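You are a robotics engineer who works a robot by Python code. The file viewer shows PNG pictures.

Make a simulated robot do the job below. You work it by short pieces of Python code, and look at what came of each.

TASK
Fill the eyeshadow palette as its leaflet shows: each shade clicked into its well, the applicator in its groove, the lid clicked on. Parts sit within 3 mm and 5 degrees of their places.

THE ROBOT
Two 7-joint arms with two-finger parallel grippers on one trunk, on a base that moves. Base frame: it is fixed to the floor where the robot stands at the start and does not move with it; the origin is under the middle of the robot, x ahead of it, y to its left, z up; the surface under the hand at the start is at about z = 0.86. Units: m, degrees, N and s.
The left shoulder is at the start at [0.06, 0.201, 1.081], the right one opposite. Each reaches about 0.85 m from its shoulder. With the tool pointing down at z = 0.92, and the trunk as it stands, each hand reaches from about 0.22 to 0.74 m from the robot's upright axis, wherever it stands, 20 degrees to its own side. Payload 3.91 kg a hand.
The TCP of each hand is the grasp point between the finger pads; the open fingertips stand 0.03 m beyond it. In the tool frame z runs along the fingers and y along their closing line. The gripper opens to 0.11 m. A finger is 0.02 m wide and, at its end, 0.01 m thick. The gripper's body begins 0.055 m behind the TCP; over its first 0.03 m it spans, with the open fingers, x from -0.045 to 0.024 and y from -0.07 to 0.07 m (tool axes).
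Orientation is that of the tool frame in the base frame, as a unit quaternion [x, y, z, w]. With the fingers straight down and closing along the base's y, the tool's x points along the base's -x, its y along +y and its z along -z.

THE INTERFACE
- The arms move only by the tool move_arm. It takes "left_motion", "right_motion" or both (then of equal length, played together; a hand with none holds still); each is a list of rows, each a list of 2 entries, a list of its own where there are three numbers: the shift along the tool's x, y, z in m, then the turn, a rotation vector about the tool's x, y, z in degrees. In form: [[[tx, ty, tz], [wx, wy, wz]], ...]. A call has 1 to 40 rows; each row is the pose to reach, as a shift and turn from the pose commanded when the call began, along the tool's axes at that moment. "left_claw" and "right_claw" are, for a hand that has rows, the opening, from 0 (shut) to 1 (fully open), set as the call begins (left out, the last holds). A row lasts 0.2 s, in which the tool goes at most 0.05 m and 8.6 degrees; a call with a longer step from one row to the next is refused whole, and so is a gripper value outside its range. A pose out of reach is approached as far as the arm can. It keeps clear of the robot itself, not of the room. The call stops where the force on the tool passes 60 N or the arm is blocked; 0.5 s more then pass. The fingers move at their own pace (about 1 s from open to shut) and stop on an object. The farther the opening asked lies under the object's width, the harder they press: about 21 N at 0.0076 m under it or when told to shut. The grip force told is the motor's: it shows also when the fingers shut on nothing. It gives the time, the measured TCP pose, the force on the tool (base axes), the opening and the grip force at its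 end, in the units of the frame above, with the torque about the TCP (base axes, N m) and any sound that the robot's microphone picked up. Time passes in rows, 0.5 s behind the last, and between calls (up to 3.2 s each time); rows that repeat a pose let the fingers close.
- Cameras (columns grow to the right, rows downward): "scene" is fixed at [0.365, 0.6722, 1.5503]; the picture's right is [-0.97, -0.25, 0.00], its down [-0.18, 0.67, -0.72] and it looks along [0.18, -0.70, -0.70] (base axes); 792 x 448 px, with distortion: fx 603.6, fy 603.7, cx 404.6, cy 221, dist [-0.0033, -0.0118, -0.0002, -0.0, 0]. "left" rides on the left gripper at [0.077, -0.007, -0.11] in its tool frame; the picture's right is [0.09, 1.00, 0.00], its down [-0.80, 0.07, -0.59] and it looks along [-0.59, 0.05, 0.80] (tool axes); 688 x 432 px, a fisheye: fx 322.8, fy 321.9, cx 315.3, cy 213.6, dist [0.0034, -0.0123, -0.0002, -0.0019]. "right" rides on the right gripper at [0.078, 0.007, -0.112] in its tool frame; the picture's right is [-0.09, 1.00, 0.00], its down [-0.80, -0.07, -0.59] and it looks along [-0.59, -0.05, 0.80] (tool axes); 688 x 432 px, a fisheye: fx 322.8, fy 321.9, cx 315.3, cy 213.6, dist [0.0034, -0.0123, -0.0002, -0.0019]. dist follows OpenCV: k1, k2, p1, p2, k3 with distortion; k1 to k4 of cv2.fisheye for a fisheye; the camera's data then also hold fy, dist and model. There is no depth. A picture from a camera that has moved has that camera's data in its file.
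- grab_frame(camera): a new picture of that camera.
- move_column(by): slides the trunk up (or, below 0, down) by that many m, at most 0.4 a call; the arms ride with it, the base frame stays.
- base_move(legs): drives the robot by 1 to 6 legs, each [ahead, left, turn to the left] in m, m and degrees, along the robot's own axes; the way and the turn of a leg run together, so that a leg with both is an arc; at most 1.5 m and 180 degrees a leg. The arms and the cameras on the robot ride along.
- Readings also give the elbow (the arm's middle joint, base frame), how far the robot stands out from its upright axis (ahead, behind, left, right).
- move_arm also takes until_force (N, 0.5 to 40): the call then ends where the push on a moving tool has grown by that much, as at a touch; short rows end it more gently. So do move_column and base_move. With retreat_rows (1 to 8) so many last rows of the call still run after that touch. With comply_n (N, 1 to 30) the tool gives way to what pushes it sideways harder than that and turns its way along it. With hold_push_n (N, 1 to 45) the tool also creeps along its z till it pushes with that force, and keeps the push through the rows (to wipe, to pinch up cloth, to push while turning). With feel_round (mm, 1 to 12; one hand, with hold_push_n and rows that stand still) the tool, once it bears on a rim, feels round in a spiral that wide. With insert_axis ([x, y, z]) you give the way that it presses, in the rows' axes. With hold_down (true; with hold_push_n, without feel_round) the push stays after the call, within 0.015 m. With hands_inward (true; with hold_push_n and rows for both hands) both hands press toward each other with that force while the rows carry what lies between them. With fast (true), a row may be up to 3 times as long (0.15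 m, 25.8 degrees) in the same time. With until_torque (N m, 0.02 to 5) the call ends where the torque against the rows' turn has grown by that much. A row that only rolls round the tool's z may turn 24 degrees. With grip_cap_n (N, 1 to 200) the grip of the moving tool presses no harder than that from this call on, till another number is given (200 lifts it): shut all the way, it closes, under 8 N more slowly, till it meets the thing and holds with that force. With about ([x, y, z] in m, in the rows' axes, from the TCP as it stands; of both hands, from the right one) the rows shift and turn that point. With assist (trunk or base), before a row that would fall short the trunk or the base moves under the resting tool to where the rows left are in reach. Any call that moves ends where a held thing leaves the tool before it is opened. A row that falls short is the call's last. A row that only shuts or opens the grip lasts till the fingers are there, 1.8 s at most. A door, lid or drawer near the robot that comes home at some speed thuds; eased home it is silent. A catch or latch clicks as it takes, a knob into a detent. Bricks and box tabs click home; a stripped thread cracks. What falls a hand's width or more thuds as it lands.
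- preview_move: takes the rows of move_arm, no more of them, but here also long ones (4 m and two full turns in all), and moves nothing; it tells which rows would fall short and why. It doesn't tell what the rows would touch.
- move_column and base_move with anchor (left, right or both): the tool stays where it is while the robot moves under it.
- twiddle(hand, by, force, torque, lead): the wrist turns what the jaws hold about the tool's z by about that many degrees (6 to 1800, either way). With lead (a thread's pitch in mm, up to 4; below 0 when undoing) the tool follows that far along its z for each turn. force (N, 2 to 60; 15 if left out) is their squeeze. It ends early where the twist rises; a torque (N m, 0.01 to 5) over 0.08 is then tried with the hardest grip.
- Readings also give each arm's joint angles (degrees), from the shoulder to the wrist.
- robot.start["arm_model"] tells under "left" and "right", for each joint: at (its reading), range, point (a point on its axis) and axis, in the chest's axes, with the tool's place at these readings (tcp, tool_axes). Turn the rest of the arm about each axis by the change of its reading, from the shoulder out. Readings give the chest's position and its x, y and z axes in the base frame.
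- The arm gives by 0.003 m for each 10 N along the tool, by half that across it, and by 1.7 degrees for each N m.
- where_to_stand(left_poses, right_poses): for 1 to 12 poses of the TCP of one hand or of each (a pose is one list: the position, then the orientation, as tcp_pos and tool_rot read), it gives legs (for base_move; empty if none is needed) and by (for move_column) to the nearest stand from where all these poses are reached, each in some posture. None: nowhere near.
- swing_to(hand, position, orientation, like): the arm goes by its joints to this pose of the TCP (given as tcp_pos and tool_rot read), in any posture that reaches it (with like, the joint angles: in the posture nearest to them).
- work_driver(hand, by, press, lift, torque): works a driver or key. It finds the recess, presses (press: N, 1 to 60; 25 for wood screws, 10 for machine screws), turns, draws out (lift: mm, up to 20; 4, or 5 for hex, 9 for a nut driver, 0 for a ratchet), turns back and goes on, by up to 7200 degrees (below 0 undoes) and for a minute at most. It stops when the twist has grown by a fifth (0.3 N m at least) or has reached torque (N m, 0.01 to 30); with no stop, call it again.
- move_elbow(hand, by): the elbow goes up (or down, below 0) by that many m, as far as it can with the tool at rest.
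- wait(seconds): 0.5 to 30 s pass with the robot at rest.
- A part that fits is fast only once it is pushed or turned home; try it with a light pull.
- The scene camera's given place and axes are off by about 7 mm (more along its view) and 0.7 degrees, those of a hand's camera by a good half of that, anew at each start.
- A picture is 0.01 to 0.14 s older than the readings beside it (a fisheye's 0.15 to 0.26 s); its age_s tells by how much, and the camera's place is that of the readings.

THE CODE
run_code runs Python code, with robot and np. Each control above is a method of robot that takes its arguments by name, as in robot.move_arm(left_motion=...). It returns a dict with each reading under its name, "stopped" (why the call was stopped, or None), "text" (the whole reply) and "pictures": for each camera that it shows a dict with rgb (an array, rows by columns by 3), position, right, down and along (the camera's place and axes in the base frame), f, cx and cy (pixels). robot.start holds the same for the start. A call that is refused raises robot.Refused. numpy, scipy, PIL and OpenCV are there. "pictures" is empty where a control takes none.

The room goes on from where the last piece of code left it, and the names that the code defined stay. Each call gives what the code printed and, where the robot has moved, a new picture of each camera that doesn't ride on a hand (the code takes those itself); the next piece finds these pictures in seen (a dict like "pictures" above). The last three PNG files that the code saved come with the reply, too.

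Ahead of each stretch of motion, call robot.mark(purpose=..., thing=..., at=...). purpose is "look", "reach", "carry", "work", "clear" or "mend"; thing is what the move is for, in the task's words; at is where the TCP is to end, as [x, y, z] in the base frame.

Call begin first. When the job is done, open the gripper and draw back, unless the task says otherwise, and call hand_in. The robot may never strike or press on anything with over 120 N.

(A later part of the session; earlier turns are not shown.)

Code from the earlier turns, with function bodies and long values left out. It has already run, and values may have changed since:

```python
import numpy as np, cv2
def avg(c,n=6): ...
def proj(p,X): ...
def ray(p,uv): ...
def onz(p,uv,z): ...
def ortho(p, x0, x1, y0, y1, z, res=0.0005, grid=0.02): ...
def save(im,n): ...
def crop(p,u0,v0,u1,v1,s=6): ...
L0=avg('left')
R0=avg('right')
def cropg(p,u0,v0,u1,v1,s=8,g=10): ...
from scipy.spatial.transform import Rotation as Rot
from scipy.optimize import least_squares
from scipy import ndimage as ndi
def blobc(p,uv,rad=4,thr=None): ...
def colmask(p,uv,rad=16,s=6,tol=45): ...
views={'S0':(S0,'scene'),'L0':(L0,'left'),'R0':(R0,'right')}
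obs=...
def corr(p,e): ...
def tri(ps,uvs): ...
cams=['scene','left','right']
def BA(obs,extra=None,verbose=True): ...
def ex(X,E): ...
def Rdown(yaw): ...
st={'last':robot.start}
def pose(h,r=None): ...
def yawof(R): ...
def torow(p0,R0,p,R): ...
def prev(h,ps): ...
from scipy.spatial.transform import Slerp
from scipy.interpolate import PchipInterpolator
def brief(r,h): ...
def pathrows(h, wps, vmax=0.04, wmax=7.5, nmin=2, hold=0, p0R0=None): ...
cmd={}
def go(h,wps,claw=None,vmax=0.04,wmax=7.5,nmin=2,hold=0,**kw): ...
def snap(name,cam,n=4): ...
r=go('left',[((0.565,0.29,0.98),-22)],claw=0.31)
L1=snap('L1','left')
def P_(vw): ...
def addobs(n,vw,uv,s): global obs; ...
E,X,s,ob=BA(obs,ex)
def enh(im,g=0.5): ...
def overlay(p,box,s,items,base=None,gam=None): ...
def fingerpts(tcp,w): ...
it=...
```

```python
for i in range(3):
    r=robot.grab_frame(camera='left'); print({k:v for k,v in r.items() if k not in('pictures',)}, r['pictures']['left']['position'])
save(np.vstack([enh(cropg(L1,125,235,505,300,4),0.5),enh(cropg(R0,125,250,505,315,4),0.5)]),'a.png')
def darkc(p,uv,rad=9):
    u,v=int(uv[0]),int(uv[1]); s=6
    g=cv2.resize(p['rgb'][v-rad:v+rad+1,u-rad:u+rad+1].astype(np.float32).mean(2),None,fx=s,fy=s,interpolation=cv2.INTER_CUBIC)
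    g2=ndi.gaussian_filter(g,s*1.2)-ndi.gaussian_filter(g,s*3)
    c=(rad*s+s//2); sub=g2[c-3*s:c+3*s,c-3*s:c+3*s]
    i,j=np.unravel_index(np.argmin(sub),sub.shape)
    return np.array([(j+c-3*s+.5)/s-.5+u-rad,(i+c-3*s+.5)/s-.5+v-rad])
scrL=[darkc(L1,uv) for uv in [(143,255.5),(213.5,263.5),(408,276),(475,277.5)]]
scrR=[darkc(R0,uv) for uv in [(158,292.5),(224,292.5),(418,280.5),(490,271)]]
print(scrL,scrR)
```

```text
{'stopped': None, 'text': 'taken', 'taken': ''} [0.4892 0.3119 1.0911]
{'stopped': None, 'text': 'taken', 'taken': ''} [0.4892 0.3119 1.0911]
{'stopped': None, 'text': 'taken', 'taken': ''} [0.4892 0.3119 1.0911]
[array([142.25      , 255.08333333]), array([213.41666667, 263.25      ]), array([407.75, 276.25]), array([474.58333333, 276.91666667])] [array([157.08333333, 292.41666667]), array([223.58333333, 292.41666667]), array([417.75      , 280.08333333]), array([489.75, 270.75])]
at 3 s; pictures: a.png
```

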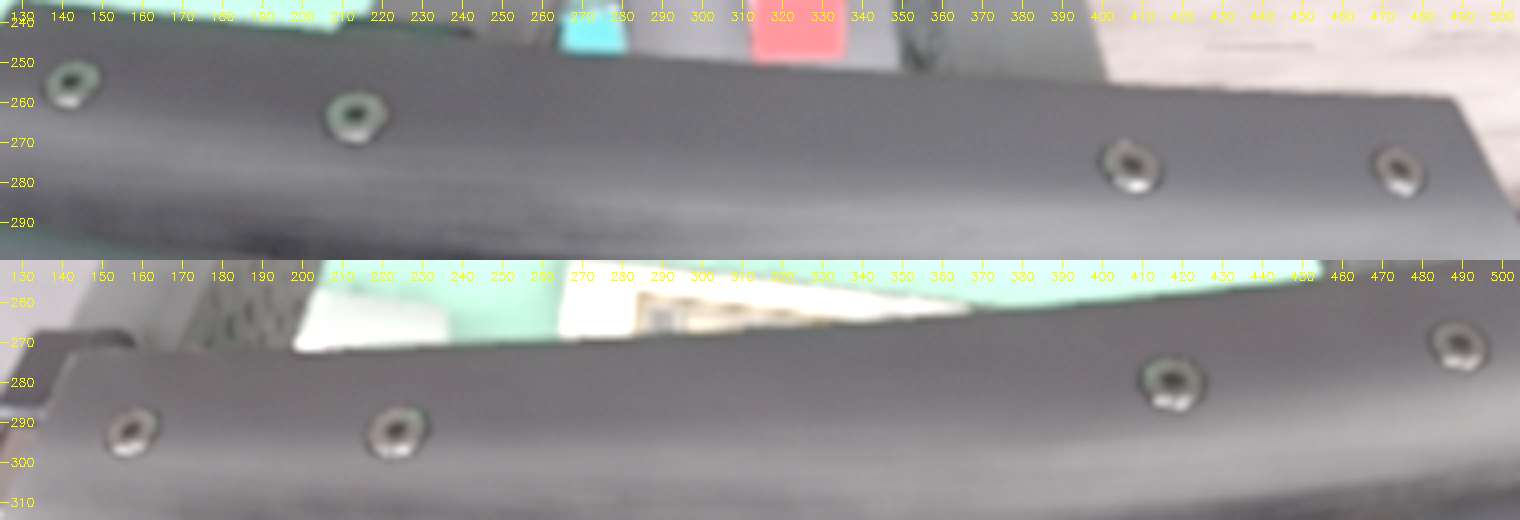

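```python
def mkcam(base,pos,r,d,a):
    q={k:v for k,v in base.items() if k!='rgb'}; q['position']=np.array(pos);q['right']=np.array(r);q['down']=np.array(d);q['along']=np.array(a); return q
MT={'left':mkcam(L1,[0.0774,-0.0069,-0.1096],[0.088,0.9961,0.0],[-0.8008,0.0712,-0.5947],[-0.5924,0.052,0.804]),
    'right':mkcam(R0,[0.0777,0.0069,-0.1118],[-0.089,0.996,0.0],[-0.8012,-0.0712,-0.5942],[-0.5918,-0.053,0.8044])}
# palette model: local a (ahead), b (left); grid lines
def palpt(pp,a,b,z=None):
    c,s_=np.cos(np.radians(pp['yaw'])),np.sin(np.radians(pp['yaw']))
    a=np.asarray(a,float);b=np.asarray(b,float)
    return np.stack([pp['x']+c*a-s_*b,pp['y']+s_*a+c*b,np.zeros_like(a+b)+(pp['z'] if z is None else z)],-1)
def node(pp,i,j):
    # i: -1 near,0,1 far ; j: 0 left .. 3, 4 = groove's outer wall ; origin: centre of the six wells
    b=(1.5-j)*pp['pb'] if j<4 else -1.5*pp['pb']-pp['gw']
    return palpt(pp,i*pp['pa'],b)
gobs=[]  # (view,i,j,uv,sigma)
for (i,j),uv in {(-1,0):(169.8,142.3),(-1,1):(143.8,144.9),(-1,2):(119.8,148.2),(-1,3):(98.3,151.5),(-1,4):(89.3,152.7),(0,0):(177,169.5),(0,1):(151.3,171.5),(0,2):(128,173.6),(0,3):(107.2,175.6),(1,0):(184.5,195.1),(1,1):(159.6,196.2),(1,2):(136.5,197.5),(1,3):(115.4,198.8),(1,4):(106.6,199.6)}.items(): gobs.append(('L1',i,j,np.array(uv),0.4))
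for (i,j),uv in {(-1,0):(384.6,304.4),(-1,1):(393.9,292.6),(-1,2):(403,280.5),(-1,3):(411.7,268.6),(-1,4):(415.6,263.4),(0,0):(369.4,297.9),(0,1):(378.7,286),(0,2):(387.8,274.1),(0,3):(396.6,262.5),(1,0):(353.8,291.2),(1,1):(363.6,279.4),(1,2):(373,267.7),(1,3):(382.1,256.4),(1,4):(386,251.3)}.items(): gobs.append(('S0',i,j,np.array(uv),0.4))
tobs=[('left',-1,1,0.1102,(206.3,149.2)),('left',1,1,0.1102,(416,164.7)),('left',1,-1,0.1102,(407.6,193.6)),('left',-1,1,0.0349,(276.5,152.5)),('left',1,1,0.0349,(346.7,158.5)),
      ('right',1,1,0.1098,(426.3,155.8)),('right',-1,-1,0.1098,(224.5,202))]
PK=['x','y','z','yaw','pa','pb','gw']
pp=dict(x=0.555,y=0.135,z=0.877,yaw=-15,pa=0.025,pb=0.025,gw=0.011)
zobs=[]
def BA2(verbose=True):
    global E,X,pp,DV,TP
    names=sorted({o[0] for o in obs}); names=[n for n in names if sum(o[0]==n for o in obs)>1]
    ob=[o for o in obs if o[0] in names]
    vs=[v for v in views if views[v][1]!='scene' and (any(o[1]==v for o in ob) or any(g[0]==v for g in gobs))]
    X0=[tri([P_(o[1]) for o in ob if o[0]==n],[o[2] for o in ob if o[0]==n]) for n in names]
    sig={'scene':[.005,.005,.012]+[np.radians(.5)]*3,'left':[.003,.003,.006]+[np.radians(.35)]*3,'right':[.003,.003,.006]+[np.radians(.35)]*3}
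    t0=np.array([0.009,0.03,0.0, 0.024,-0.06,0.023,0.042]); ts=np.array([.001,.0005,.0007,.002,.01,.01,.01])
    def unpack(x):
        E={c:x[6*i:6*i+6] for i,c in enumerate(cams)}; k=18
        q=dict(zip(PK,x[k:k+7])); k+=7; t=x[k:k+7]; k+=7
        D=dict(zip(vs,x[k:k+6*len(vs)].reshape(-1,6))); k+=6*len(vs)
        return E,q,t,D,dict(zip(names,x[k:].reshape(-1,3)))
    def res(x):
        E,q,t,D,X=unpack(x)
        V={k:corr(views[k][0],E[views[k][1]]+D.get(k,0)) for k in vs+[k for k in views if views[k][1]=='scene']}
        r=[(proj(V[o[1]],X[o[0]])-o[2])/o[3] for o in ob]
        r+=[(proj(V[g[0]],node(q,g[1],g[2]))-g[3])/g[4] for g in gobs]
        M={h:corr(MT[h],E[h]) for h in MT}
        r+=[(proj(M[h],[sx*t[0],sy*(w/2+t[2]),t[1]])-np.array(uv))/0.8 for h,sy,sx,w,uv in tobs]
        for h,sc in(('left',scrL),('right',scrR)):
            r.append(((proj(M[h],[[t[3],y,t[4]] for y in(-t[6],-t[5],t[5],t[6])])-np.array(sc))/0.8).ravel())
        r+=[E[c]/np.array(sig[c]) for c in cams]; r.append((t-t0)/ts)
        r+=[D[v]/np.array([.0004]*3+[np.radians(.07)]*3) for v in vs]
        z=np.array([X[k][2] for k in['NL','NR','FL','FR']]); z2=np.array([X[k][2] for k in['blue','pink','gold','cream','red','brown','purple','teal'] if k in X])
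        r+=[(z-z.mean())/0.0001,(z2-z2.mean())/0.0002]
        for f in zobs: r.append(np.atleast_1d(f(X,q)))
        return np.concatenate(r)
    x0=np.r_[np.concatenate([E[c] for c in cams]),[pp[k] for k in PK],t0,np.zeros(6*len(vs)),np.ravel(X0)]
    xs=np.full(len(x0),0.001); xs[21]=0.1
    s=least_squares(res,x0,x_scale=xs,loss='soft_l1',f_scale=2)
    E,pp,TP,DV,X=unpack(s.x)
    sd=unpack(np.sqrt(np.diag(np.linalg.inv(s.jac.T@s.jac))))
    if verbose:
        for c in cams: print(c,np.round(E[c][:3]*1000,1),np.round(np.degrees(E[c][3:]),2),'sd',np.round(sd[0][c][:3]*1000,1),np.round(np.degrees(sd[0][c][3:]),2))
        print({k:(round(pp[k],4),round(sd[1][k],4)) for k in PK}); print('tool',TP.round(4))
        for n in names: print(n,np.round(X[n],4),np.round(sd[4][n]*1000,1))
        for v in vs: print(v,np.round(DV[v][:3]*1000,1),np.round(np.degrees(DV[v][3:]),2))
        n1=2*len(ob);n2=n1+2*len(gobs);n3=n2+2*len(tobs)
        print('rms pts %.2f grid %.2f'%(np.sqrt(np.mean(s.fun[:n1]**2)),np.sqrt(np.mean(s.fun[n1:n2]**2))),'tips',s.fun[n2:n3].round(1),'scr',s.fun[n3:n3+16].round(1))
    return s
DV={}
def P_(vw):
    p,c=views[vw]; return corr(p,E[c]+DV.get(vw,0))
s=BA2()
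```

```text
scene [-4.5  2.6 13.4] [-0.15 -0.75  0.62] sd [3.9 3.5 3.5] [0.23 0.25 0.2 ]
left [ 3.6  2.1 -9.8] [ 0.07 -0.34 -0.04] sd [0.3 0.6 1.4] [0.17 0.12 0.11]
right [-2.9 -3.1 -7.3] [ 0.05 -0.08  0.28] sd [0.3 0.6 1.4] [0.17 0.13 0.11]
{'x': (np.float64(0.5547), np.float64(0.0012)), 'y': (np.float64(0.1367), np.float64(0.0018)), 'z': (np.float64(0.8801), np.float64(0.0027)), 'yaw': (np.float64(-14.9559), np.float64(0.1979)), 'pa': (np.float64(0.0251), np.float64(0.0002)), 'pb': (np.float64(0.0251), np.float64(0.0002)), 'gw': (np.float64(0.0116), np.float64(0.0004))}
tool [ 0.0093  0.03    0.0005  0.0248 -0.065   0.0243  0.0443]
FL [0.6058 0.1784 0.8724] [1.1 0.7 1.7]
FR [0.5751 0.0651 0.8724] [1.1 0.9 1.7]
NL [0.5305 0.1989 0.8724] [0.9 0.6 1.7]
NR [0.5001 0.0855 0.8724] [1.  0.9 1.7]
app [0.4832 0.006  0.8758] [1.3 1.  2. ]
blue [0.5494 0.2547 0.8737] [1.  0.6 1.9]
brown [0.6156 0.2893 0.8737] [1.3 0.8 1.9]
cream [0.6466 0.2822 0.8737] [1.4 0.8 1.9]
gold [0.5905 0.2385 0.8737] [1.2 0.8 1.9]
pink [0.5674 0.2892 0.8737] [1.  0.6 1.9]
red [0.6768 0.2658 0.8737] [1.5 0.9 1.9]
L0 [-0.4  0.1 -0.1] [-0.01 -0.09 -0.03]
R0 [ 0.  -0.  -0.1] [0.   0.02 0.01]
L1 [ 0.2 -0.2  0.1] [0.02 0.05 0.03]
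rms pts 0.33 grid 0.42 tips [ 0.  -0.2 -0.1  0.6  0.4  0.5  0.6  0.1  0.1 -0.6 -0.6  0.3 -0.4 -0.3] scr [-0.2  0.3 -0.1  0.3 -0.2 -0.5 -0.  -0.1  0.   0.   0.1  0.   0.2 -0.1
 -0.1 -0. ]
at 3 s; pictures: none, as the robot has not moved
```

```python
def patch(p,c,yaw,z,half=0.02,res=0.0001,halfb=None):
    # up = direction yaw, left = its left
    hb=halfb or half
    a=np.arange(half,-half,-res)-res/2; b=np.arange(hb,-hb,-res)-res/2
    A,B=np.meshgrid(a,b,indexing='ij')
    uv=proj(p,palpt(dict(x=c[0],y=c[1],z=z,yaw=yaw),A,B)).astype(np.float32)
    return cv2.remap(p['rgb'],uv[...,0],uv[...,1],cv2.INTER_CUBIC)
def sqfit(p,c,yaw,z,size=0.0215,fixsize=False,sides=(0,1,2,3),it=3,feat=None):
    # edge fit of a square top face; edges where brightness (max channel) falls going outward
    c=np.array(c[:2],float)
    img=p['rgb'].astype(np.float32).max(2) if feat is None else feat(p['rgb'].astype(np.float32))
    for k in range(it):
        rowsA=[];rhs=[]
        for sd in sides:
            th=np.radians(yaw+90*sd); n=np.array([np.cos(th),np.sin(th)]); t=np.array([-n[1],n[0]])
            for u in np.linspace(-0.008,0.008,9):
                d=np.arange(-0.003,0.003,0.00005)
                prof=0
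                for du in(-0.0006,0,0.0006):
                    pts=c+np.outer(size/2+d,n)+(u+du)*t
                    uv=proj(p,np.c_[pts,np.full(len(d),z)])
                    prof=prof+ndi.map_coordinates(img,[uv[:,1],uv[:,0]],order=3,prefilter=False)
                g=-np.gradient(ndi.gaussian_filter1d(prof,3)); i=np.argmax(g[5:-5])+5
                rowsA.append([n[0],n[1],-u,0.5]); rhs.append(d[i])
        A=np.array(rowsA);b=np.array(rhs)
        if fixsize: A=A[:,:3]
        w=np.ones(len(b))
        for _ in range(6):
            x=np.linalg.lstsq(A*w[:,None],b*w,rcond=None)[0]; e=b-A@x; w=1/np.sqrt(1+(e/0.0002)**2)
        c+=x[:2]; yaw+=np.degrees(x[2])
        if not fixsize: size+=x[3]
    return c,yaw,size,np.median(np.abs(e))
def drawsq(im,size,res,col=(0,255,0)):
    h,w=im.shape[:2]; k=size/2/res
    im=np.ascontiguousarray(im); cv2.rectangle(im,(int(w/2-k),int(h/2-k)),(int(w/2+k),int(h/2+k)),col,1); return im
SH={}
yaw0=dict(brown=-35,gold=3,pink=12,purple=-6,teal=-9,cream=-14,blue=-15,red=-15)
ims=[]
for n in yaw0:
    uv=[o[2] for o in obs if o[0]==n and o[1]=='S0'][0]; c=onz(P_('S0'),uv,0.8737)[0]
    f=sqfit(P_('S0'),c,yaw0[n],0.8737); print(n,'S0',f); SH[n]=f
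    if n in('brown','pink','cream','blue'):
        f=sqfit(P_('L1'),f[0],f[1],0.8737); print(n,'L1',f); SH[n]=f
        ims.append(drawsq(patch(P_('L1'),f[0],f[1],0.8737,0.018),f[2],0.0001))
save(np.hstack(ims),'a.png')
```

```text
brown S0 (array([0.61409134, 0.29009843]), np.float64(-32.946273049280435), np.float64(0.022231969964116027), np.float64(0.0001448901029787077))
brown L1 (array([0.61396639, 0.28979681]), np.float64(-32.264092755315815), np.float64(0.021708469165542654), np.float64(0.00019589868837780047))
gold S0 (array([0.59033635, 0.23862755]), np.float64(1.5400690941600088), np.float64(0.021507561631502473), np.float64(0.00010468486976408427))
pink S0 (array([0.56736082, 0.2892243 ]), np.float64(12.503356328935741), np.float64(0.021572232749853832), np.float64(9.489101210886328e-05))
pink L1 (array([0.56745905, 0.28912253]), np.float64(12.012164782900678), np.float64(0.021316997884797996), np.float64(9.219605877869595e-05))
purple S0 (array([0.63645253, 0.22877848]), np.float64(-7.537829665794906), np.float64(0.02189765013872163), np.float64(0.00017812441605191893))
teal S0 (array([0.66828005, 0.21520995]), np.float64(-11.03577283067953), np.float64(0.021945399271160855), np.float64(0.00019150713106147672))
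cream S0 (array([0.64681611, 0.28218114]), np.float64(-15.790318370634061), np.float64(0.02117351666079659), np.float64(0.0001017359214658992))
cream L1 (array([0.64701129, 0.2821201 ]), np.float64(-15.684927523021877), np.float64(0.021507123842910116), np.float64(0.00013928462587431696))
blue S0 (array([0.54932145, 0.25521477]), np.float64(-12.256025941212949), np.float64(0.022027449655413717), np.float64(0.00013520208856075835))
blue L1 (array([0.54953899, 0.25477668]), np.float64(-15.16428946700926), np.float64(0.021834259038526965), np.float64(0.0001228632428842106))
red S0 (array([0.67619252, 0.26626814]), np.float64(-13.903274790323549), np.float64(0.02183402628694195), np.float64(0.0001017557041424264))
at 3 s; pictures: a.png
```

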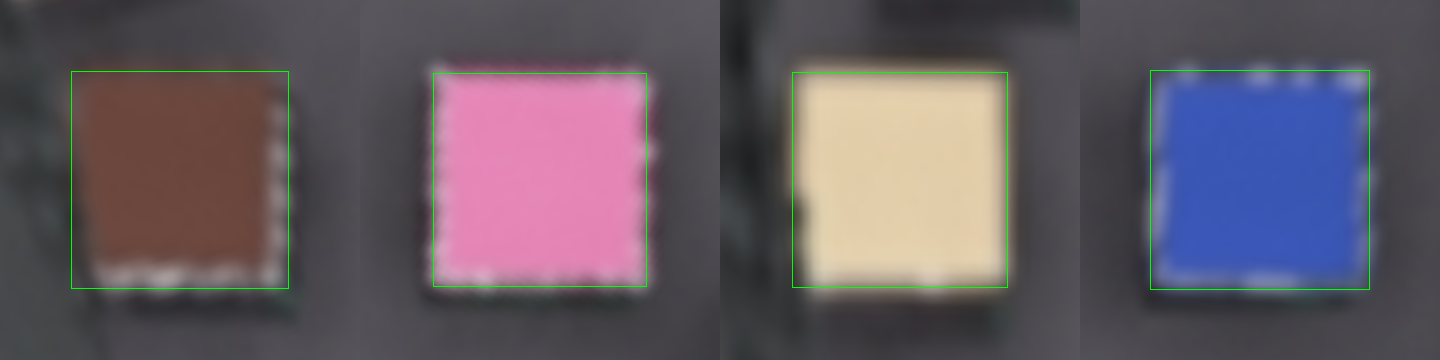

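```python
r=go('left',[((0.606,0.29,0.945),-30.5),((0.614,0.29,0.921),-32.5)],claw=0.27,vmax=0.03)
L2=snap('L2','left')
t,R=L2['tcp']; print(R.inv().apply(L2['position']-t),R.inv().apply([L2['right'],L2['down'],L2['along']]).round(4))
save(cv2.resize(L2['rgb'],None,fx=2,fy=2,interpolation=cv2.INTER_CUBIC),'a.png')
save(ortho(P_('L2'),0.50,0.70,0.05,0.35,0.8737,0.00022),'o.png')
save(enh(cropg(L2,230,100,400,250,8),0.7),'b.png')
```

```text
t 4.1 stopped None | pos [0.6111 0.2923 0.9217] yaw -32.52 tilt [0.03 0.11] F [0.9, 0.4, -0.5] M [0.01, -0.05, 0.03] w 0.03 g 0.0
    left joints allow a turn about the tool's z of : [150.0, -230.0]
[ 0.075725   -0.00592857 -0.1097692 ] [[ 8.760e-02  9.962e-01  4.000e-04]
 [-8.014e-01  7.070e-02 -5.940e-01]
 [-5.917e-01  5.180e-02  8.045e-01]]
at 4 s; pictures: scene, a.png, o.png, b.png
```

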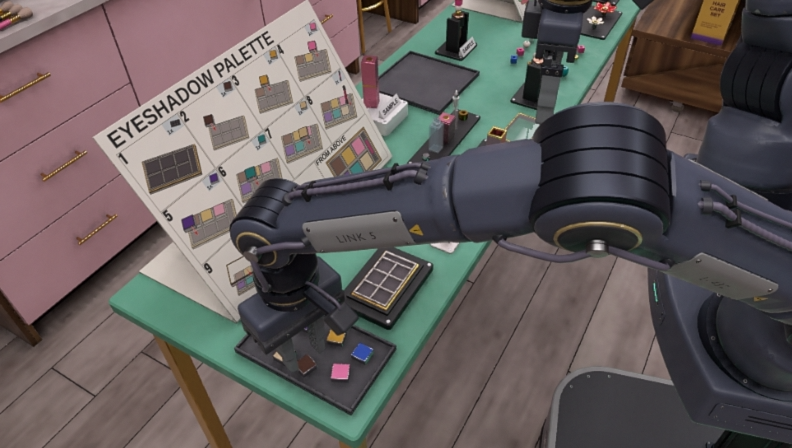

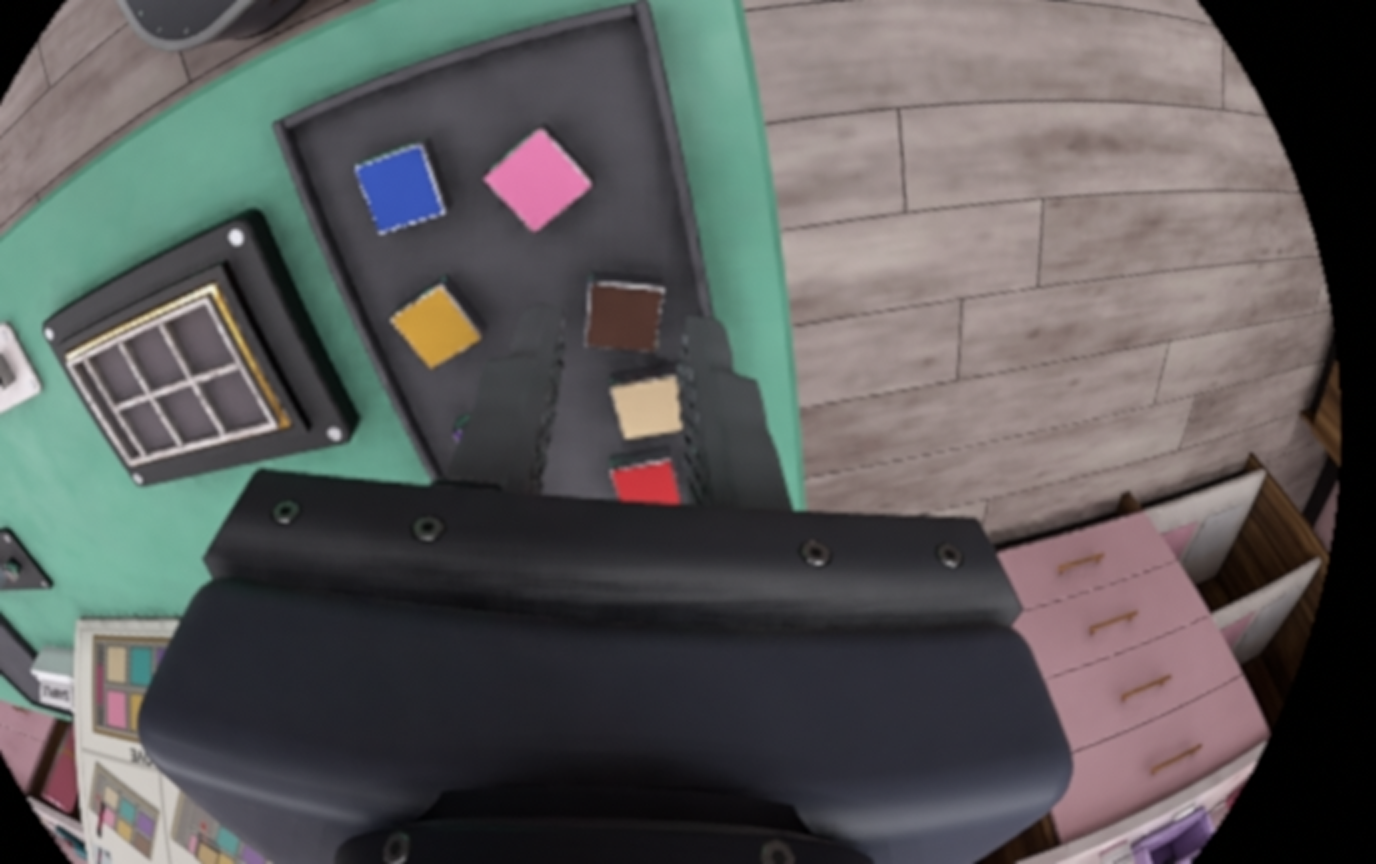

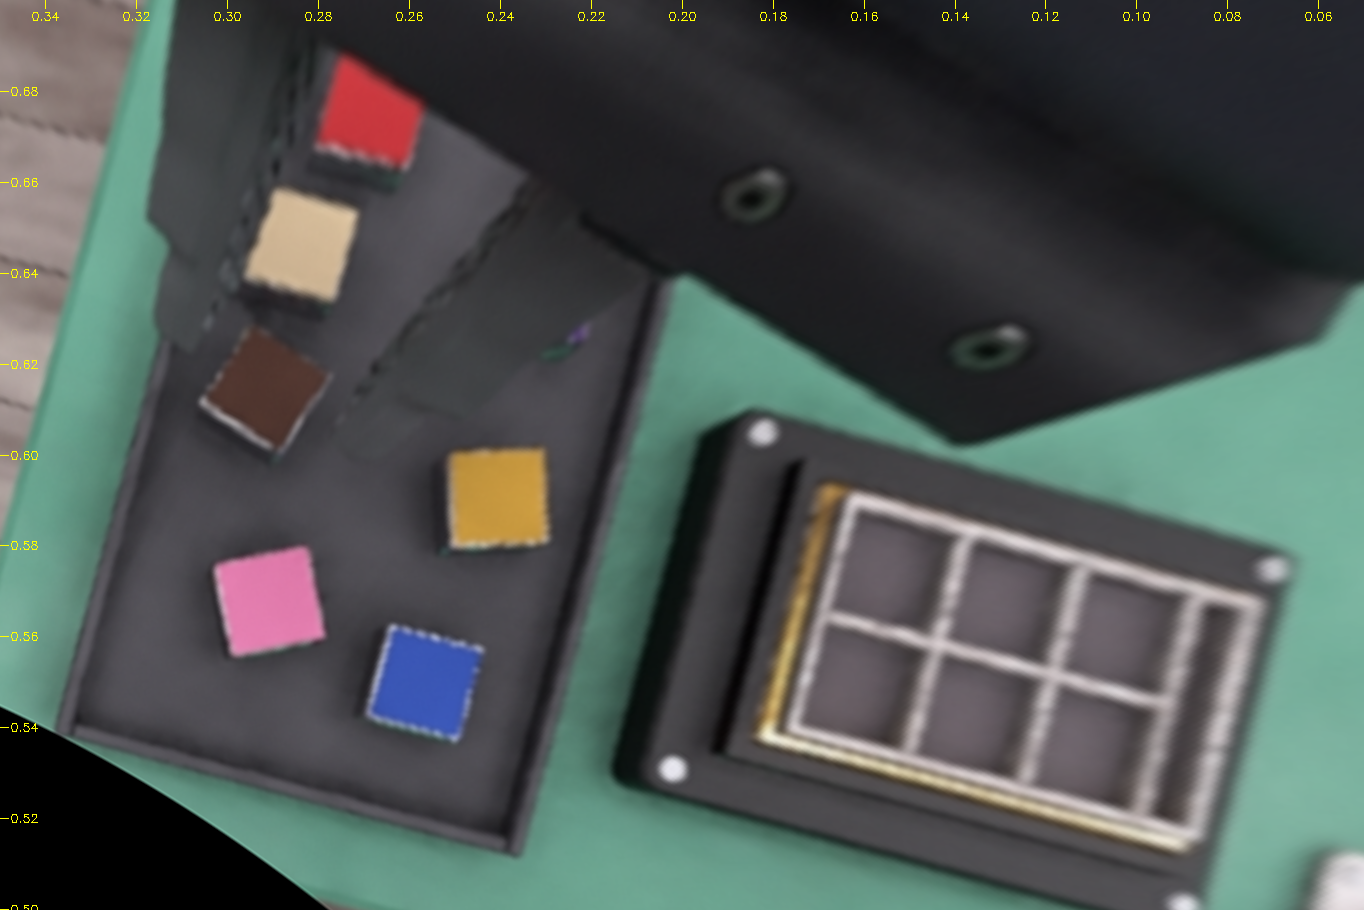

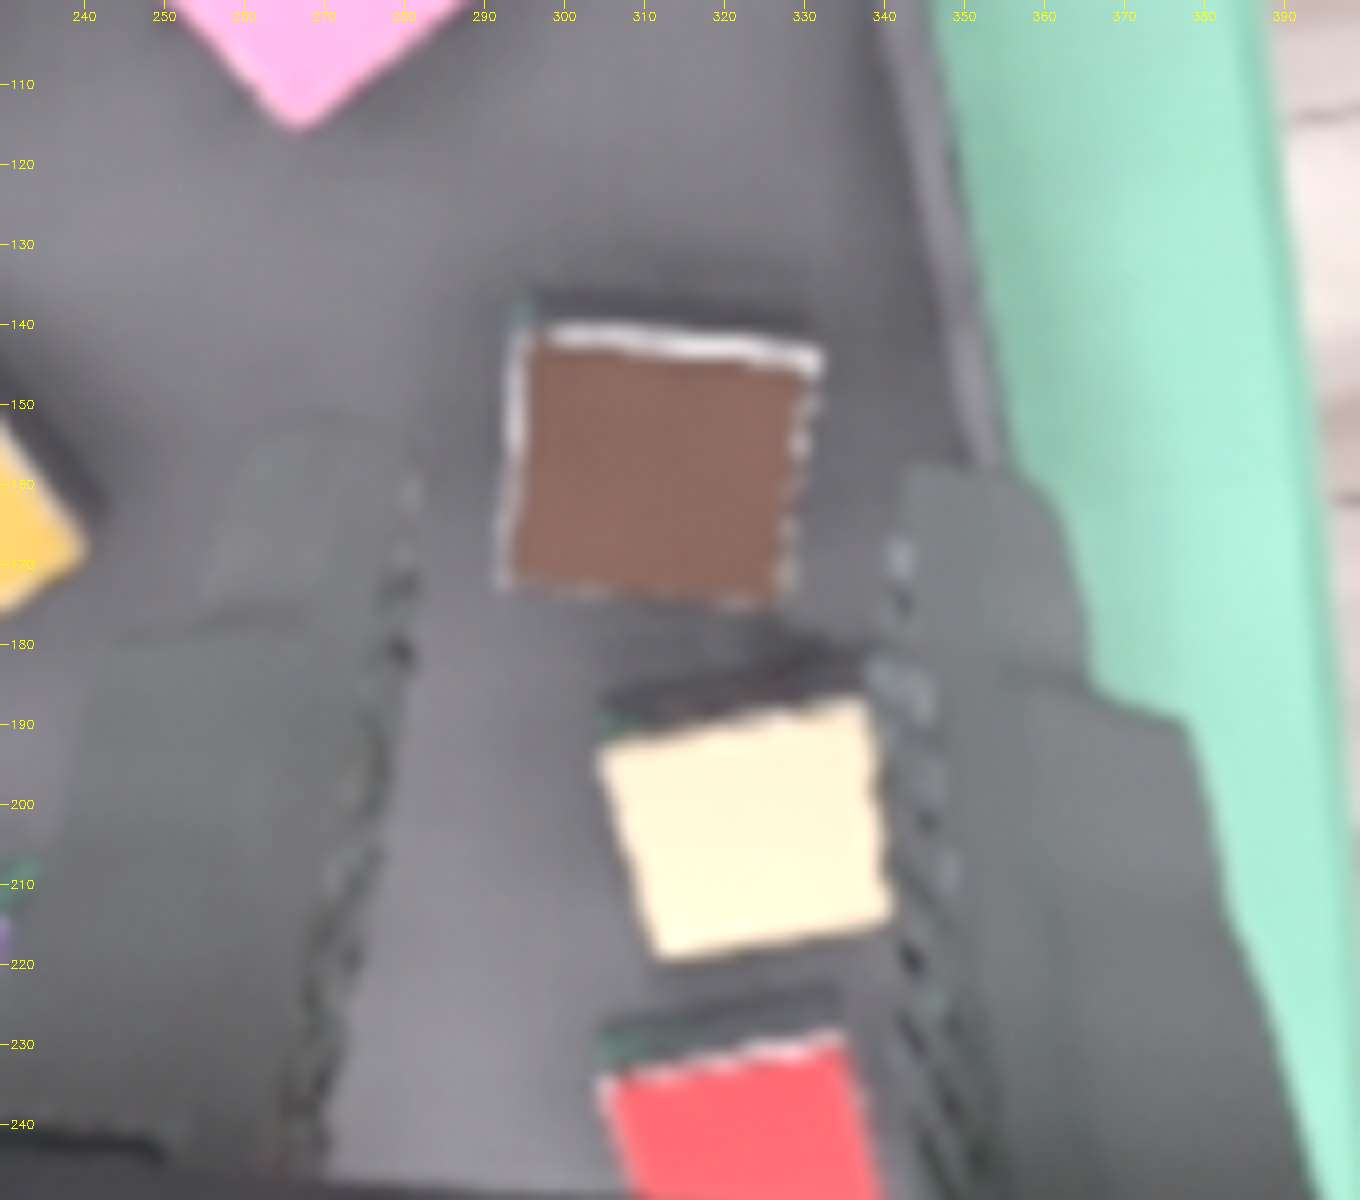

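```python
def toolpose(p,h):
    m=MT[h]; Rm=np.array([m['right'],m['down'],m['along']]).T; Rc=np.array([p['right'],p['down'],p['along']]).T
    R=Rot.from_matrix(Rc)*Rot.from_matrix(Rm).inv(); return p['position']-R.apply(m['position']),R
for v in('L0','L1','L2'):
    t,R=toolpose(views[v][0],'left'); print(v,t.round(4),round(yawof(R),2),np.degrees(R.apply([0,0,1])[:2]).round(2),views[v][0]['tcp'][0])
def gridfit(vw,okfn=None,it=3,use=None,show=False):
    p=P_(vw); img=p['rgb'].astype(np.float32).min(2)
    A6=np.zeros(6)
    segs=[((i,j),(i,j+1)) for i in(-1,0,1) for j in range(3)]+[((i,j),(i+1,j)) for i in(-1,0) for j in range(5)]
    if use: segs=[s for s in segs if use(s)]
    c0=np.array([pp['x'],pp['y']])
    def warp(Pw):
        d=Pw[...,:2]-c0; out=Pw.copy()
        out[...,0]+=A6[0]+A6[2]*d[...,0]+A6[3]*d[...,1]; out[...,1]+=A6[1]+A6[4]*d[...,0]+A6[5]*d[...,1]; return out
    for k in range(it):
        A=[];b=[]
        for n0,n1 in segs:
            a0,a1=node(pp,*n0),node(pp,*n1); t=(a1-a0)/np.linalg.norm(a1-a0); n=np.array([-t[1],t[0],0])
            outer=(n0[0]==n1[0]==-1) or (n0[1]==n1[1]==0) or (n0[0]==n1[0]==1) or (n0[1]==n1[1]==4)
            for f in(0.3,0.5,0.7):
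                m=a0+(a1-a0)*f; rng=0.005 if k==0 else 0.0025
                d=np.arange(-rng,rng,0.0001); prof=0
                for du in(-.0016,-.0008,0,.0008,.0016):
                    uv=proj(p,warp(m+du*t+np.outer(d,n))); prof=prof+ndi.map_coordinates(img,[uv[:,1],uv[:,0]],order=1)/5
                if okfn and not okfn(proj(p,warp(m))): continue
                pr=ndi.gaussian_filter1d(prof,4); i=np.argmax(pr)
                if i<3 or i>len(d)-4 or pr[i]<110: continue
                if k==0 and outer: continue
                w=np.clip(prof-(0.45*pr[i]+0.55*pr.min()),0,None)*(np.abs(d-d[i])<0.002); off=(w*d).sum()/w.sum()
                dd=m[:2]-c0; A.append([n[0],n[1],n[0]*dd[0],n[0]*dd[1],n[1]*dd[0],n[1]*dd[1]]); b.append(off)
        A=np.array(A);b=np.array(b);w=np.ones(len(b))
        reg=np.diag([0,0,1,1,1,1])*(0.02 if k==0 else 0.002)
        for _ in range(6):
            x=np.linalg.lstsq(np.vstack([A*w[:,None],reg]),np.r_[b*w,np.zeros(6)],rcond=None)[0]; e=b-A@x; w=1/np.sqrt(1+(e/0.0002)**2)
        A6=A6+x
    print(vw,'grid off mm',(A6[:2]*1000).round(2),'lin',A6[2:].round(4),'n',len(b),'med',(np.median(np.abs(e))*1000).round(2))
    nodes=sorted({n for s in segs for n in s})
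    return [(vw,i,j,proj(p,warp(node(pp,i,j))),0.4) for i,j in nodes]
def addgrid(vw,**k):
    global gobs
    g=gridfit(vw,**k); gobs=[x for x in gobs if x[0]!=vw]+g
def addscrews(vw,names=('NL','NR','FL','FR'),rad=6):
    for n in names:
        p=P_(vw); uv=proj(p,X[n]); u,v=np.round(uv).astype(int)
        g=ndi.gaussian_filter(p['rgb'][v-rad:v+rad+1,u-rad:u+rad+1].astype(float).min(2),1.2); i,j=np.unravel_index(np.argmax(g),g.shape)
        c=blobc(p,(u+j-rad,v+i-rad),6); addobs(n,vw,c,0.3); print(n,(c-uv).round(1),end='; ')
    print()
def addshade(n,vw,sig=0.4,**k):
    z=X['pink'][2]; c=X[n] if n in X else SH[n][0]
    f=sqfit(P_(vw),c,SH[n][1],z,**k); addobs(n,vw,proj(P_(vw),np.r_[f[0],z]),sig); print(n,vw,f[0].round(4),round(f[1],1),round(f[2],4),round(f[3]*1000,2)); return f
for n in yaw0: addshade(n,'S0')
for n in('pink','blue','cream','brown'): addshade(n,'L1',sig=0.8 if n=='brown' else 0.4)
for n in('pink','blue','cream','brown','gold'): SH[n]=addshade(n,'L2')
addscrews('L2')
for v in('S0','L1','L2'): addgrid(v)
s=BA2()
```

```text
L0 [0.3735 0.3126 1.1111] -0.01 [-0.06 -0.03] [0.3739 0.3119 1.1118]
L1 [0.5633 0.2895 0.9813] -21.88 [-0.18  0.01] [0.5638 0.2895 0.9816]
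L2 [0.6129 0.2922 0.9218] -32.55 [-0.01  0.13] [0.6111 0.2923 0.9217]
brown S0 [0.6141 0.2901] -32.9 0.0223 0.14
gold S0 [0.5903 0.2386] 1.5 0.0215 0.1
pink S0 [0.5674 0.2892] 12.5 0.0216 0.09
purple S0 [0.6365 0.2288] -7.5 0.0219 0.17
teal S0 [0.6683 0.2152] -11.0 0.0219 0.19
cream S0 [0.6468 0.2822] -15.9 0.0211 0.1
blue S0 [0.5493 0.2552] -12.3 0.022 0.13
red S0 [0.6762 0.2663] -13.9 0.0218 0.1
pink L1 [0.5675 0.2891] 12.0 0.0213 0.09
blue L1 [0.5495 0.2548] -15.2 0.0218 0.11
cream L1 [0.647  0.2821] -15.7 0.0215 0.15
brown L1 [0.614  0.2898] -32.4 0.0217 0.2
pink L2 [0.5678 0.2909] 11.4 0.0211 0.1
blue L2 [0.5499 0.2568] -14.5 0.0216 0.05
cream L2 [0.6464 0.2836] -15.3 0.0205 0.13
brown L2 [0.6143 0.2916] -33.1 0.0219 0.11
gold L2 [0.5904 0.2407] 2.3 0.0213 0.14
NL [ 2.3 -1.4]; NR [ 1. -1.]; FL [ 2.  -1.8]; FR [ 1.2 -0.9]; 
S0 grid off mm [ 0.13 -0.07] lin [ 0.0028 -0.0035 -0.0028  0.0009] n 57 med 0.07
L1 grid off mm [-0.05 -0.13] lin [ 0.0055 -0.0001 -0.0015  0.0054] n 57 med 0.07
L2 grid off mm [-0.16  2.02] lin [0.0057 0.0004 0.0017 0.0032] n 57 med 0.07
scene [-6.1  0.7 10.5] [-0.33 -0.68  0.57] sd [3.8 3.4 2.9] [0.21 0.24 0.19]
left [ 3.3  2.2 -9.4] [ 0.12 -0.21 -0.07] sd [0.3 0.5 1.4] [0.13 0.11 0.1 ]
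right [-2.8 -3.  -6.9] [ 0.11 -0.13  0.27] sd [0.3 0.6 1.4] [0.15 0.12 0.11]
{'x': (np.float64(0.5551), np.float64(0.0008)), 'y': (np.float64(0.1377), np.float64(0.0008)), 'z': (np.float64(0.8794), np.float64(0.0015)), 'yaw': (np.float64(-14.8996), np.float64(0.1555)), 'pa': (np.float64(0.0253), np.float64(0.0001)), 'pb': (np.float64(0.0252), np.float64(0.0001)), 'gw': (np.float64(0.0117), np.float64(0.0003))}
tool [ 0.0092  0.0301  0.0004  0.0243 -0.0644  0.0244  0.0445]
FL [0.6067 0.179  0.8706] [0.8 0.6 1.4]
FR [0.576  0.0651 0.8706] [0.8 0.8 1.4]
NL [0.5312 0.1993 0.8706] [0.7 0.5 1.4]
NR [0.5008 0.0853 0.8706] [0.8 0.8 1.4]
app [0.4837 0.0059 0.8742] [1.2 1.  1.8]
blue [0.5503 0.2553 0.8715] [0.7 0.6 1.5]
brown [0.6155 0.2907 0.8716] [0.9 0.6 1.5]
cream [0.6481 0.2828 0.8716] [0.9 0.6 1.5]
gold [0.5914 0.2391 0.8716] [0.8 0.6 1.5]
pink [0.5684 0.2899 0.8716] [0.7 0.5 1.5]
red [0.6779 0.2668 0.8716] [1.1 0.8 1.5]
L0 [-0.3  0.1 -0.1] [ 0.01 -0.09 -0.03]
R0 [ 0.  -0.  -0.1] [0.   0.01 0.01]
L1 [ 0.8 -0.4  0.2] [0.04 0.09 0.03]
L2 [-0.3  0.3 -0.1] [-0.04 -0.   -0.01]
rms pts 0.36 grid 0.13 tips [-0.3 -0.4 -0.3  0.6  0.3  0.5  0.5  0.1 -0.1 -0.6 -0.3  0.3 -0.4 -0.3] scr [-0.2  0.2  0.1  0.3  0.  -0.4  0.  -0.1  0.1 -0.   0.1  0.   0.2 -0.
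 -0.1  0. ]
at 4 s; pictures: none, as the robot has not moved
```

```python
def multi(c,yaw,z,half,res,vws,halfb=None,gam=0.6,tick=0.005):
    ims=[]
    for v in vws:
        im=np.ascontiguousarray(enh(patch(P_(v),c,yaw,z,half,res,halfb),gam) if gam else patch(P_(v),c,yaw,z,half,res,halfb)); h,w=im.shape[:2]
        for k in np.arange(-40,41)*tick:
            y=int(round(h/2-k/res)); x=int(round(w/2-k/res))
            cv2.line(im,(0,y),(10 if abs(k)>1e-9 else 25,y),(255,255,0),1); cv2.line(im,(x,0),(x,10 if abs(k)>1e-9 else 25),(255,255,0),1)
        cv2.drawMarker(im,(w//2,h//2),(255,0,0),cv2.MARKER_CROSS,14,1); ims.append(im)
    return np.hstack(ims)
a=multi((0.513,0.235),-15,0.8716,0.02,0.0001,['S0','L0','L1','L2'])
b=multi((0.539,0.333),-15,0.8716,0.02,0.0001,['S0','L0','L1','L2'])
save(np.vstack([a,b]),'a.png')
save(multi(X['brown'],-15,0.8716,0.045,0.00015,['S0','L2'],gam=0.55),'b.png')
save(multi((pp['x'],pp['y']-0.006),pp['yaw'],pp['z'],0.045,0.00012,['S0','L1','L2'],halfb=0.062,gam=0.7).reshape(750,3,-1,3).transpose(1,0,2,3).reshape(2250,-1,3)[:1500],'c.png')
```

```text
at 4 s; pictures: a.png, b.png, c.png
```

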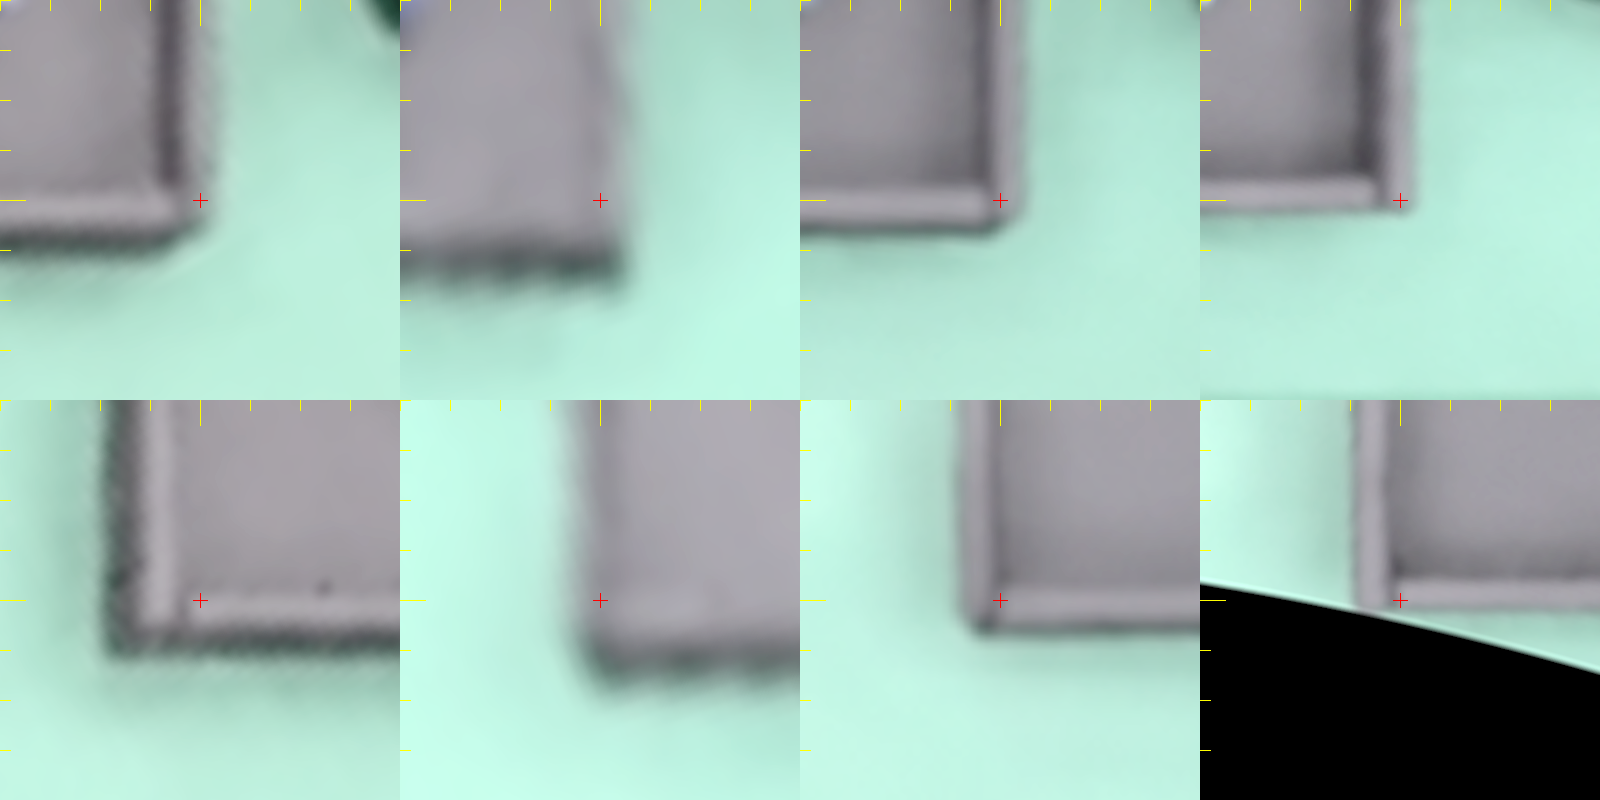

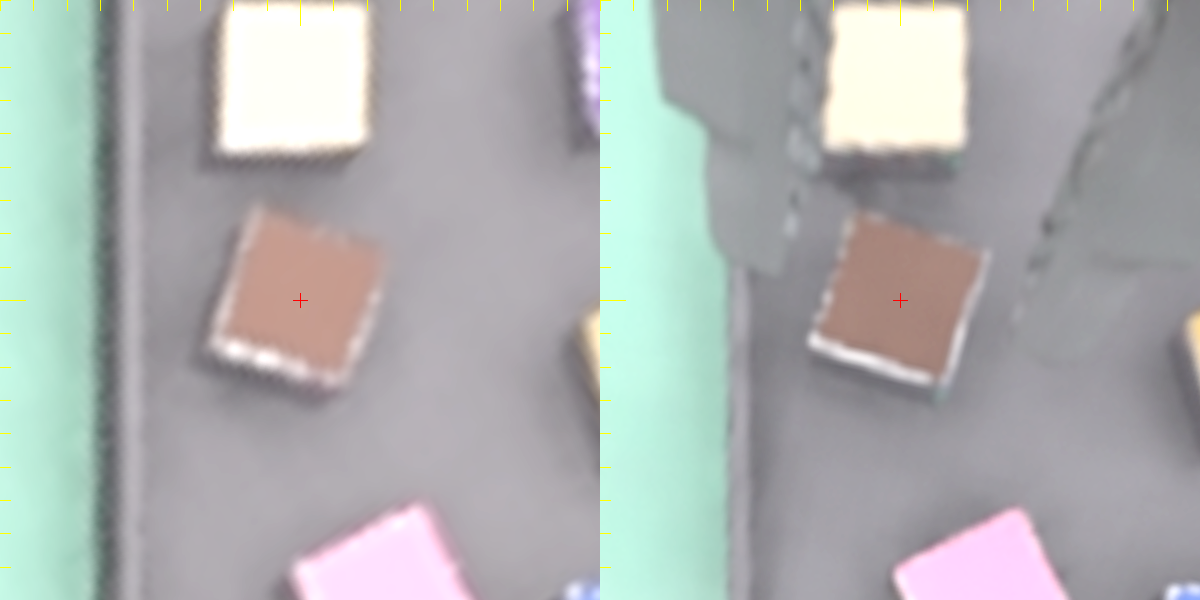

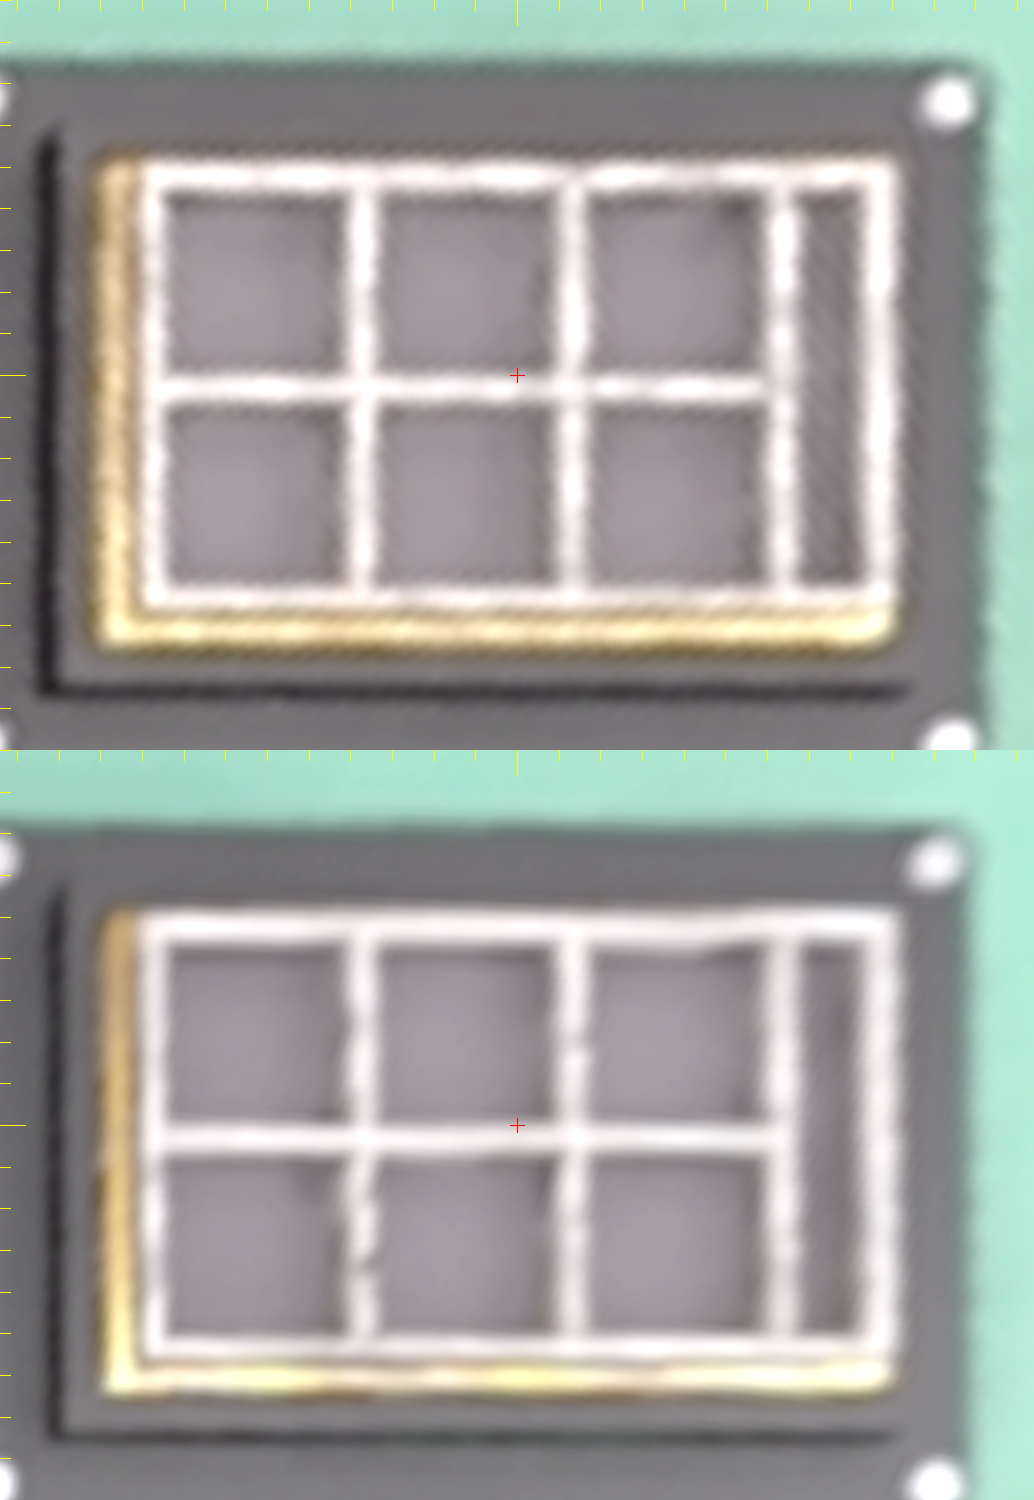

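```python
def est(vw):
    p,h=views[vw]; m=corr(MT[h],E[h]); q=P_(vw)
    Rm=np.array([m['right'],m['down'],m['along']]).T; Rc=np.array([q['right'],q['down'],q['along']]).T
    R=Rot.from_matrix(Rc)*Rot.from_matrix(Rm).inv(); return q['position']-R.apply(m['position']),R
def showest(vw):
    t,R=est(vw); print(vw,'est',t.round(4),'yaw',round(yawof(R),2),'tilt',np.degrees(R.apply([0,0,1])[:2]).round(2)); return t,R
for v in('L0','L1','L2'): showest(v)
def rel(h,pts,cur,claw=None,**kw):
    # pts: list of (pos,Rot) in world; cur: estimated actual pose
    rows=[torow(cur[0],cur[1],p,R) for p,R in pts]
    a={h+'_motion':rows}
    if claw is not None: a[h+'_claw']=claw
    r=robot.move_arm(**a,**kw); st['last']=r; cmd.pop(h,None); brief(r,h); return r
def descend(cur,xy,R,z1,z2,step=0.001,fast=0.005):
    p0=cur[0]; n=max(1,int(np.ceil((p0[2]-z1)/fast))); sl=Slerp([0,1],Rot.concatenate([cur[1],R])); pts=[]
    for i in range(1,n+1):
        f=min(1,i/max(1,0.6*n)); pts.append((np.r_[p0[:2]+(np.array(xy)-p0[:2])*f,p0[2]+(z1-p0[2])*i/n],sl(f)))
    m=int(np.ceil((z1-z2)/step-1e-9))
    pts+=[(np.r_[xy,z1+(z2-z1)*i/m],R) for i in range(1,m+1)]
    return pts
cur=est('L2')
r=rel('left',descend(cur,X['brown'][:2],Rdown(-33),0.9025,0.8975,step=0.001),cur,until_force=2.5)
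print(r['text'][:400])
L3=snap('L3','left')
print(toolpose(L3,'left')[0])
save(enh(cropg(L3,230,100,400,250,8),0.7),'b.png')
```

```text
L0 est [0.3735 0.3121 1.1113] yaw -0.04 tilt [-0.05 -0.12]
L1 est [0.5633 0.2905 0.9808] yaw -21.86 tilt [-0.19  0.11]
L2 est [0.613  0.2918 0.9221] yaw -32.54 tilt [0.02 0.1 ]
t 6.3 stopped stopped in row 9 (left hand): the force on the tool changed by as much as was asked; the commanded pose now lies on the row's line, as far along as the tool got | pos [0.6157 0.2899 0.9005] yaw -33.10 tilt [-0.04  0.25] F [-0.7, -0.4, 0.4] M [0.03, 0.0, -0.02] w 0.0299 g 0.0
    left joints allow a turn about the tool's z of : [150.0, -230.0]
    stopped in row 9 (left hand) : the force on the tool changed by as much as was asked; the commanded pose now lies on the row's line, as far along as the tool got
time: 6.3
left_tcp_pos: [0.6157, 0.2899, 0.9005]
left_tool_rot: [0.285, 0.959, 0.002, -0.001]
left_contact_force: [-0.7, -0.4, 0.4]
left_moment: [0.03, 0.0, -0.02]
left_grip_width: 0.0299
left_grasp_force: 0.0
left_joint angles: [9.3, 55.4, 3.7, 60.8, -25.9, 63.6, -28.7]
left_elbow: [0.3346, 0.3096, 1.2477]
right_tcp_pos: [0.374, -0.0547, 1.1225]
right_tool_rot: [0.0, 1.0, -0.001, 0.0]
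right_conta
[0.61636359 0.28905945 0.90162801]
at 6 s; pictures: scene, b.png
```

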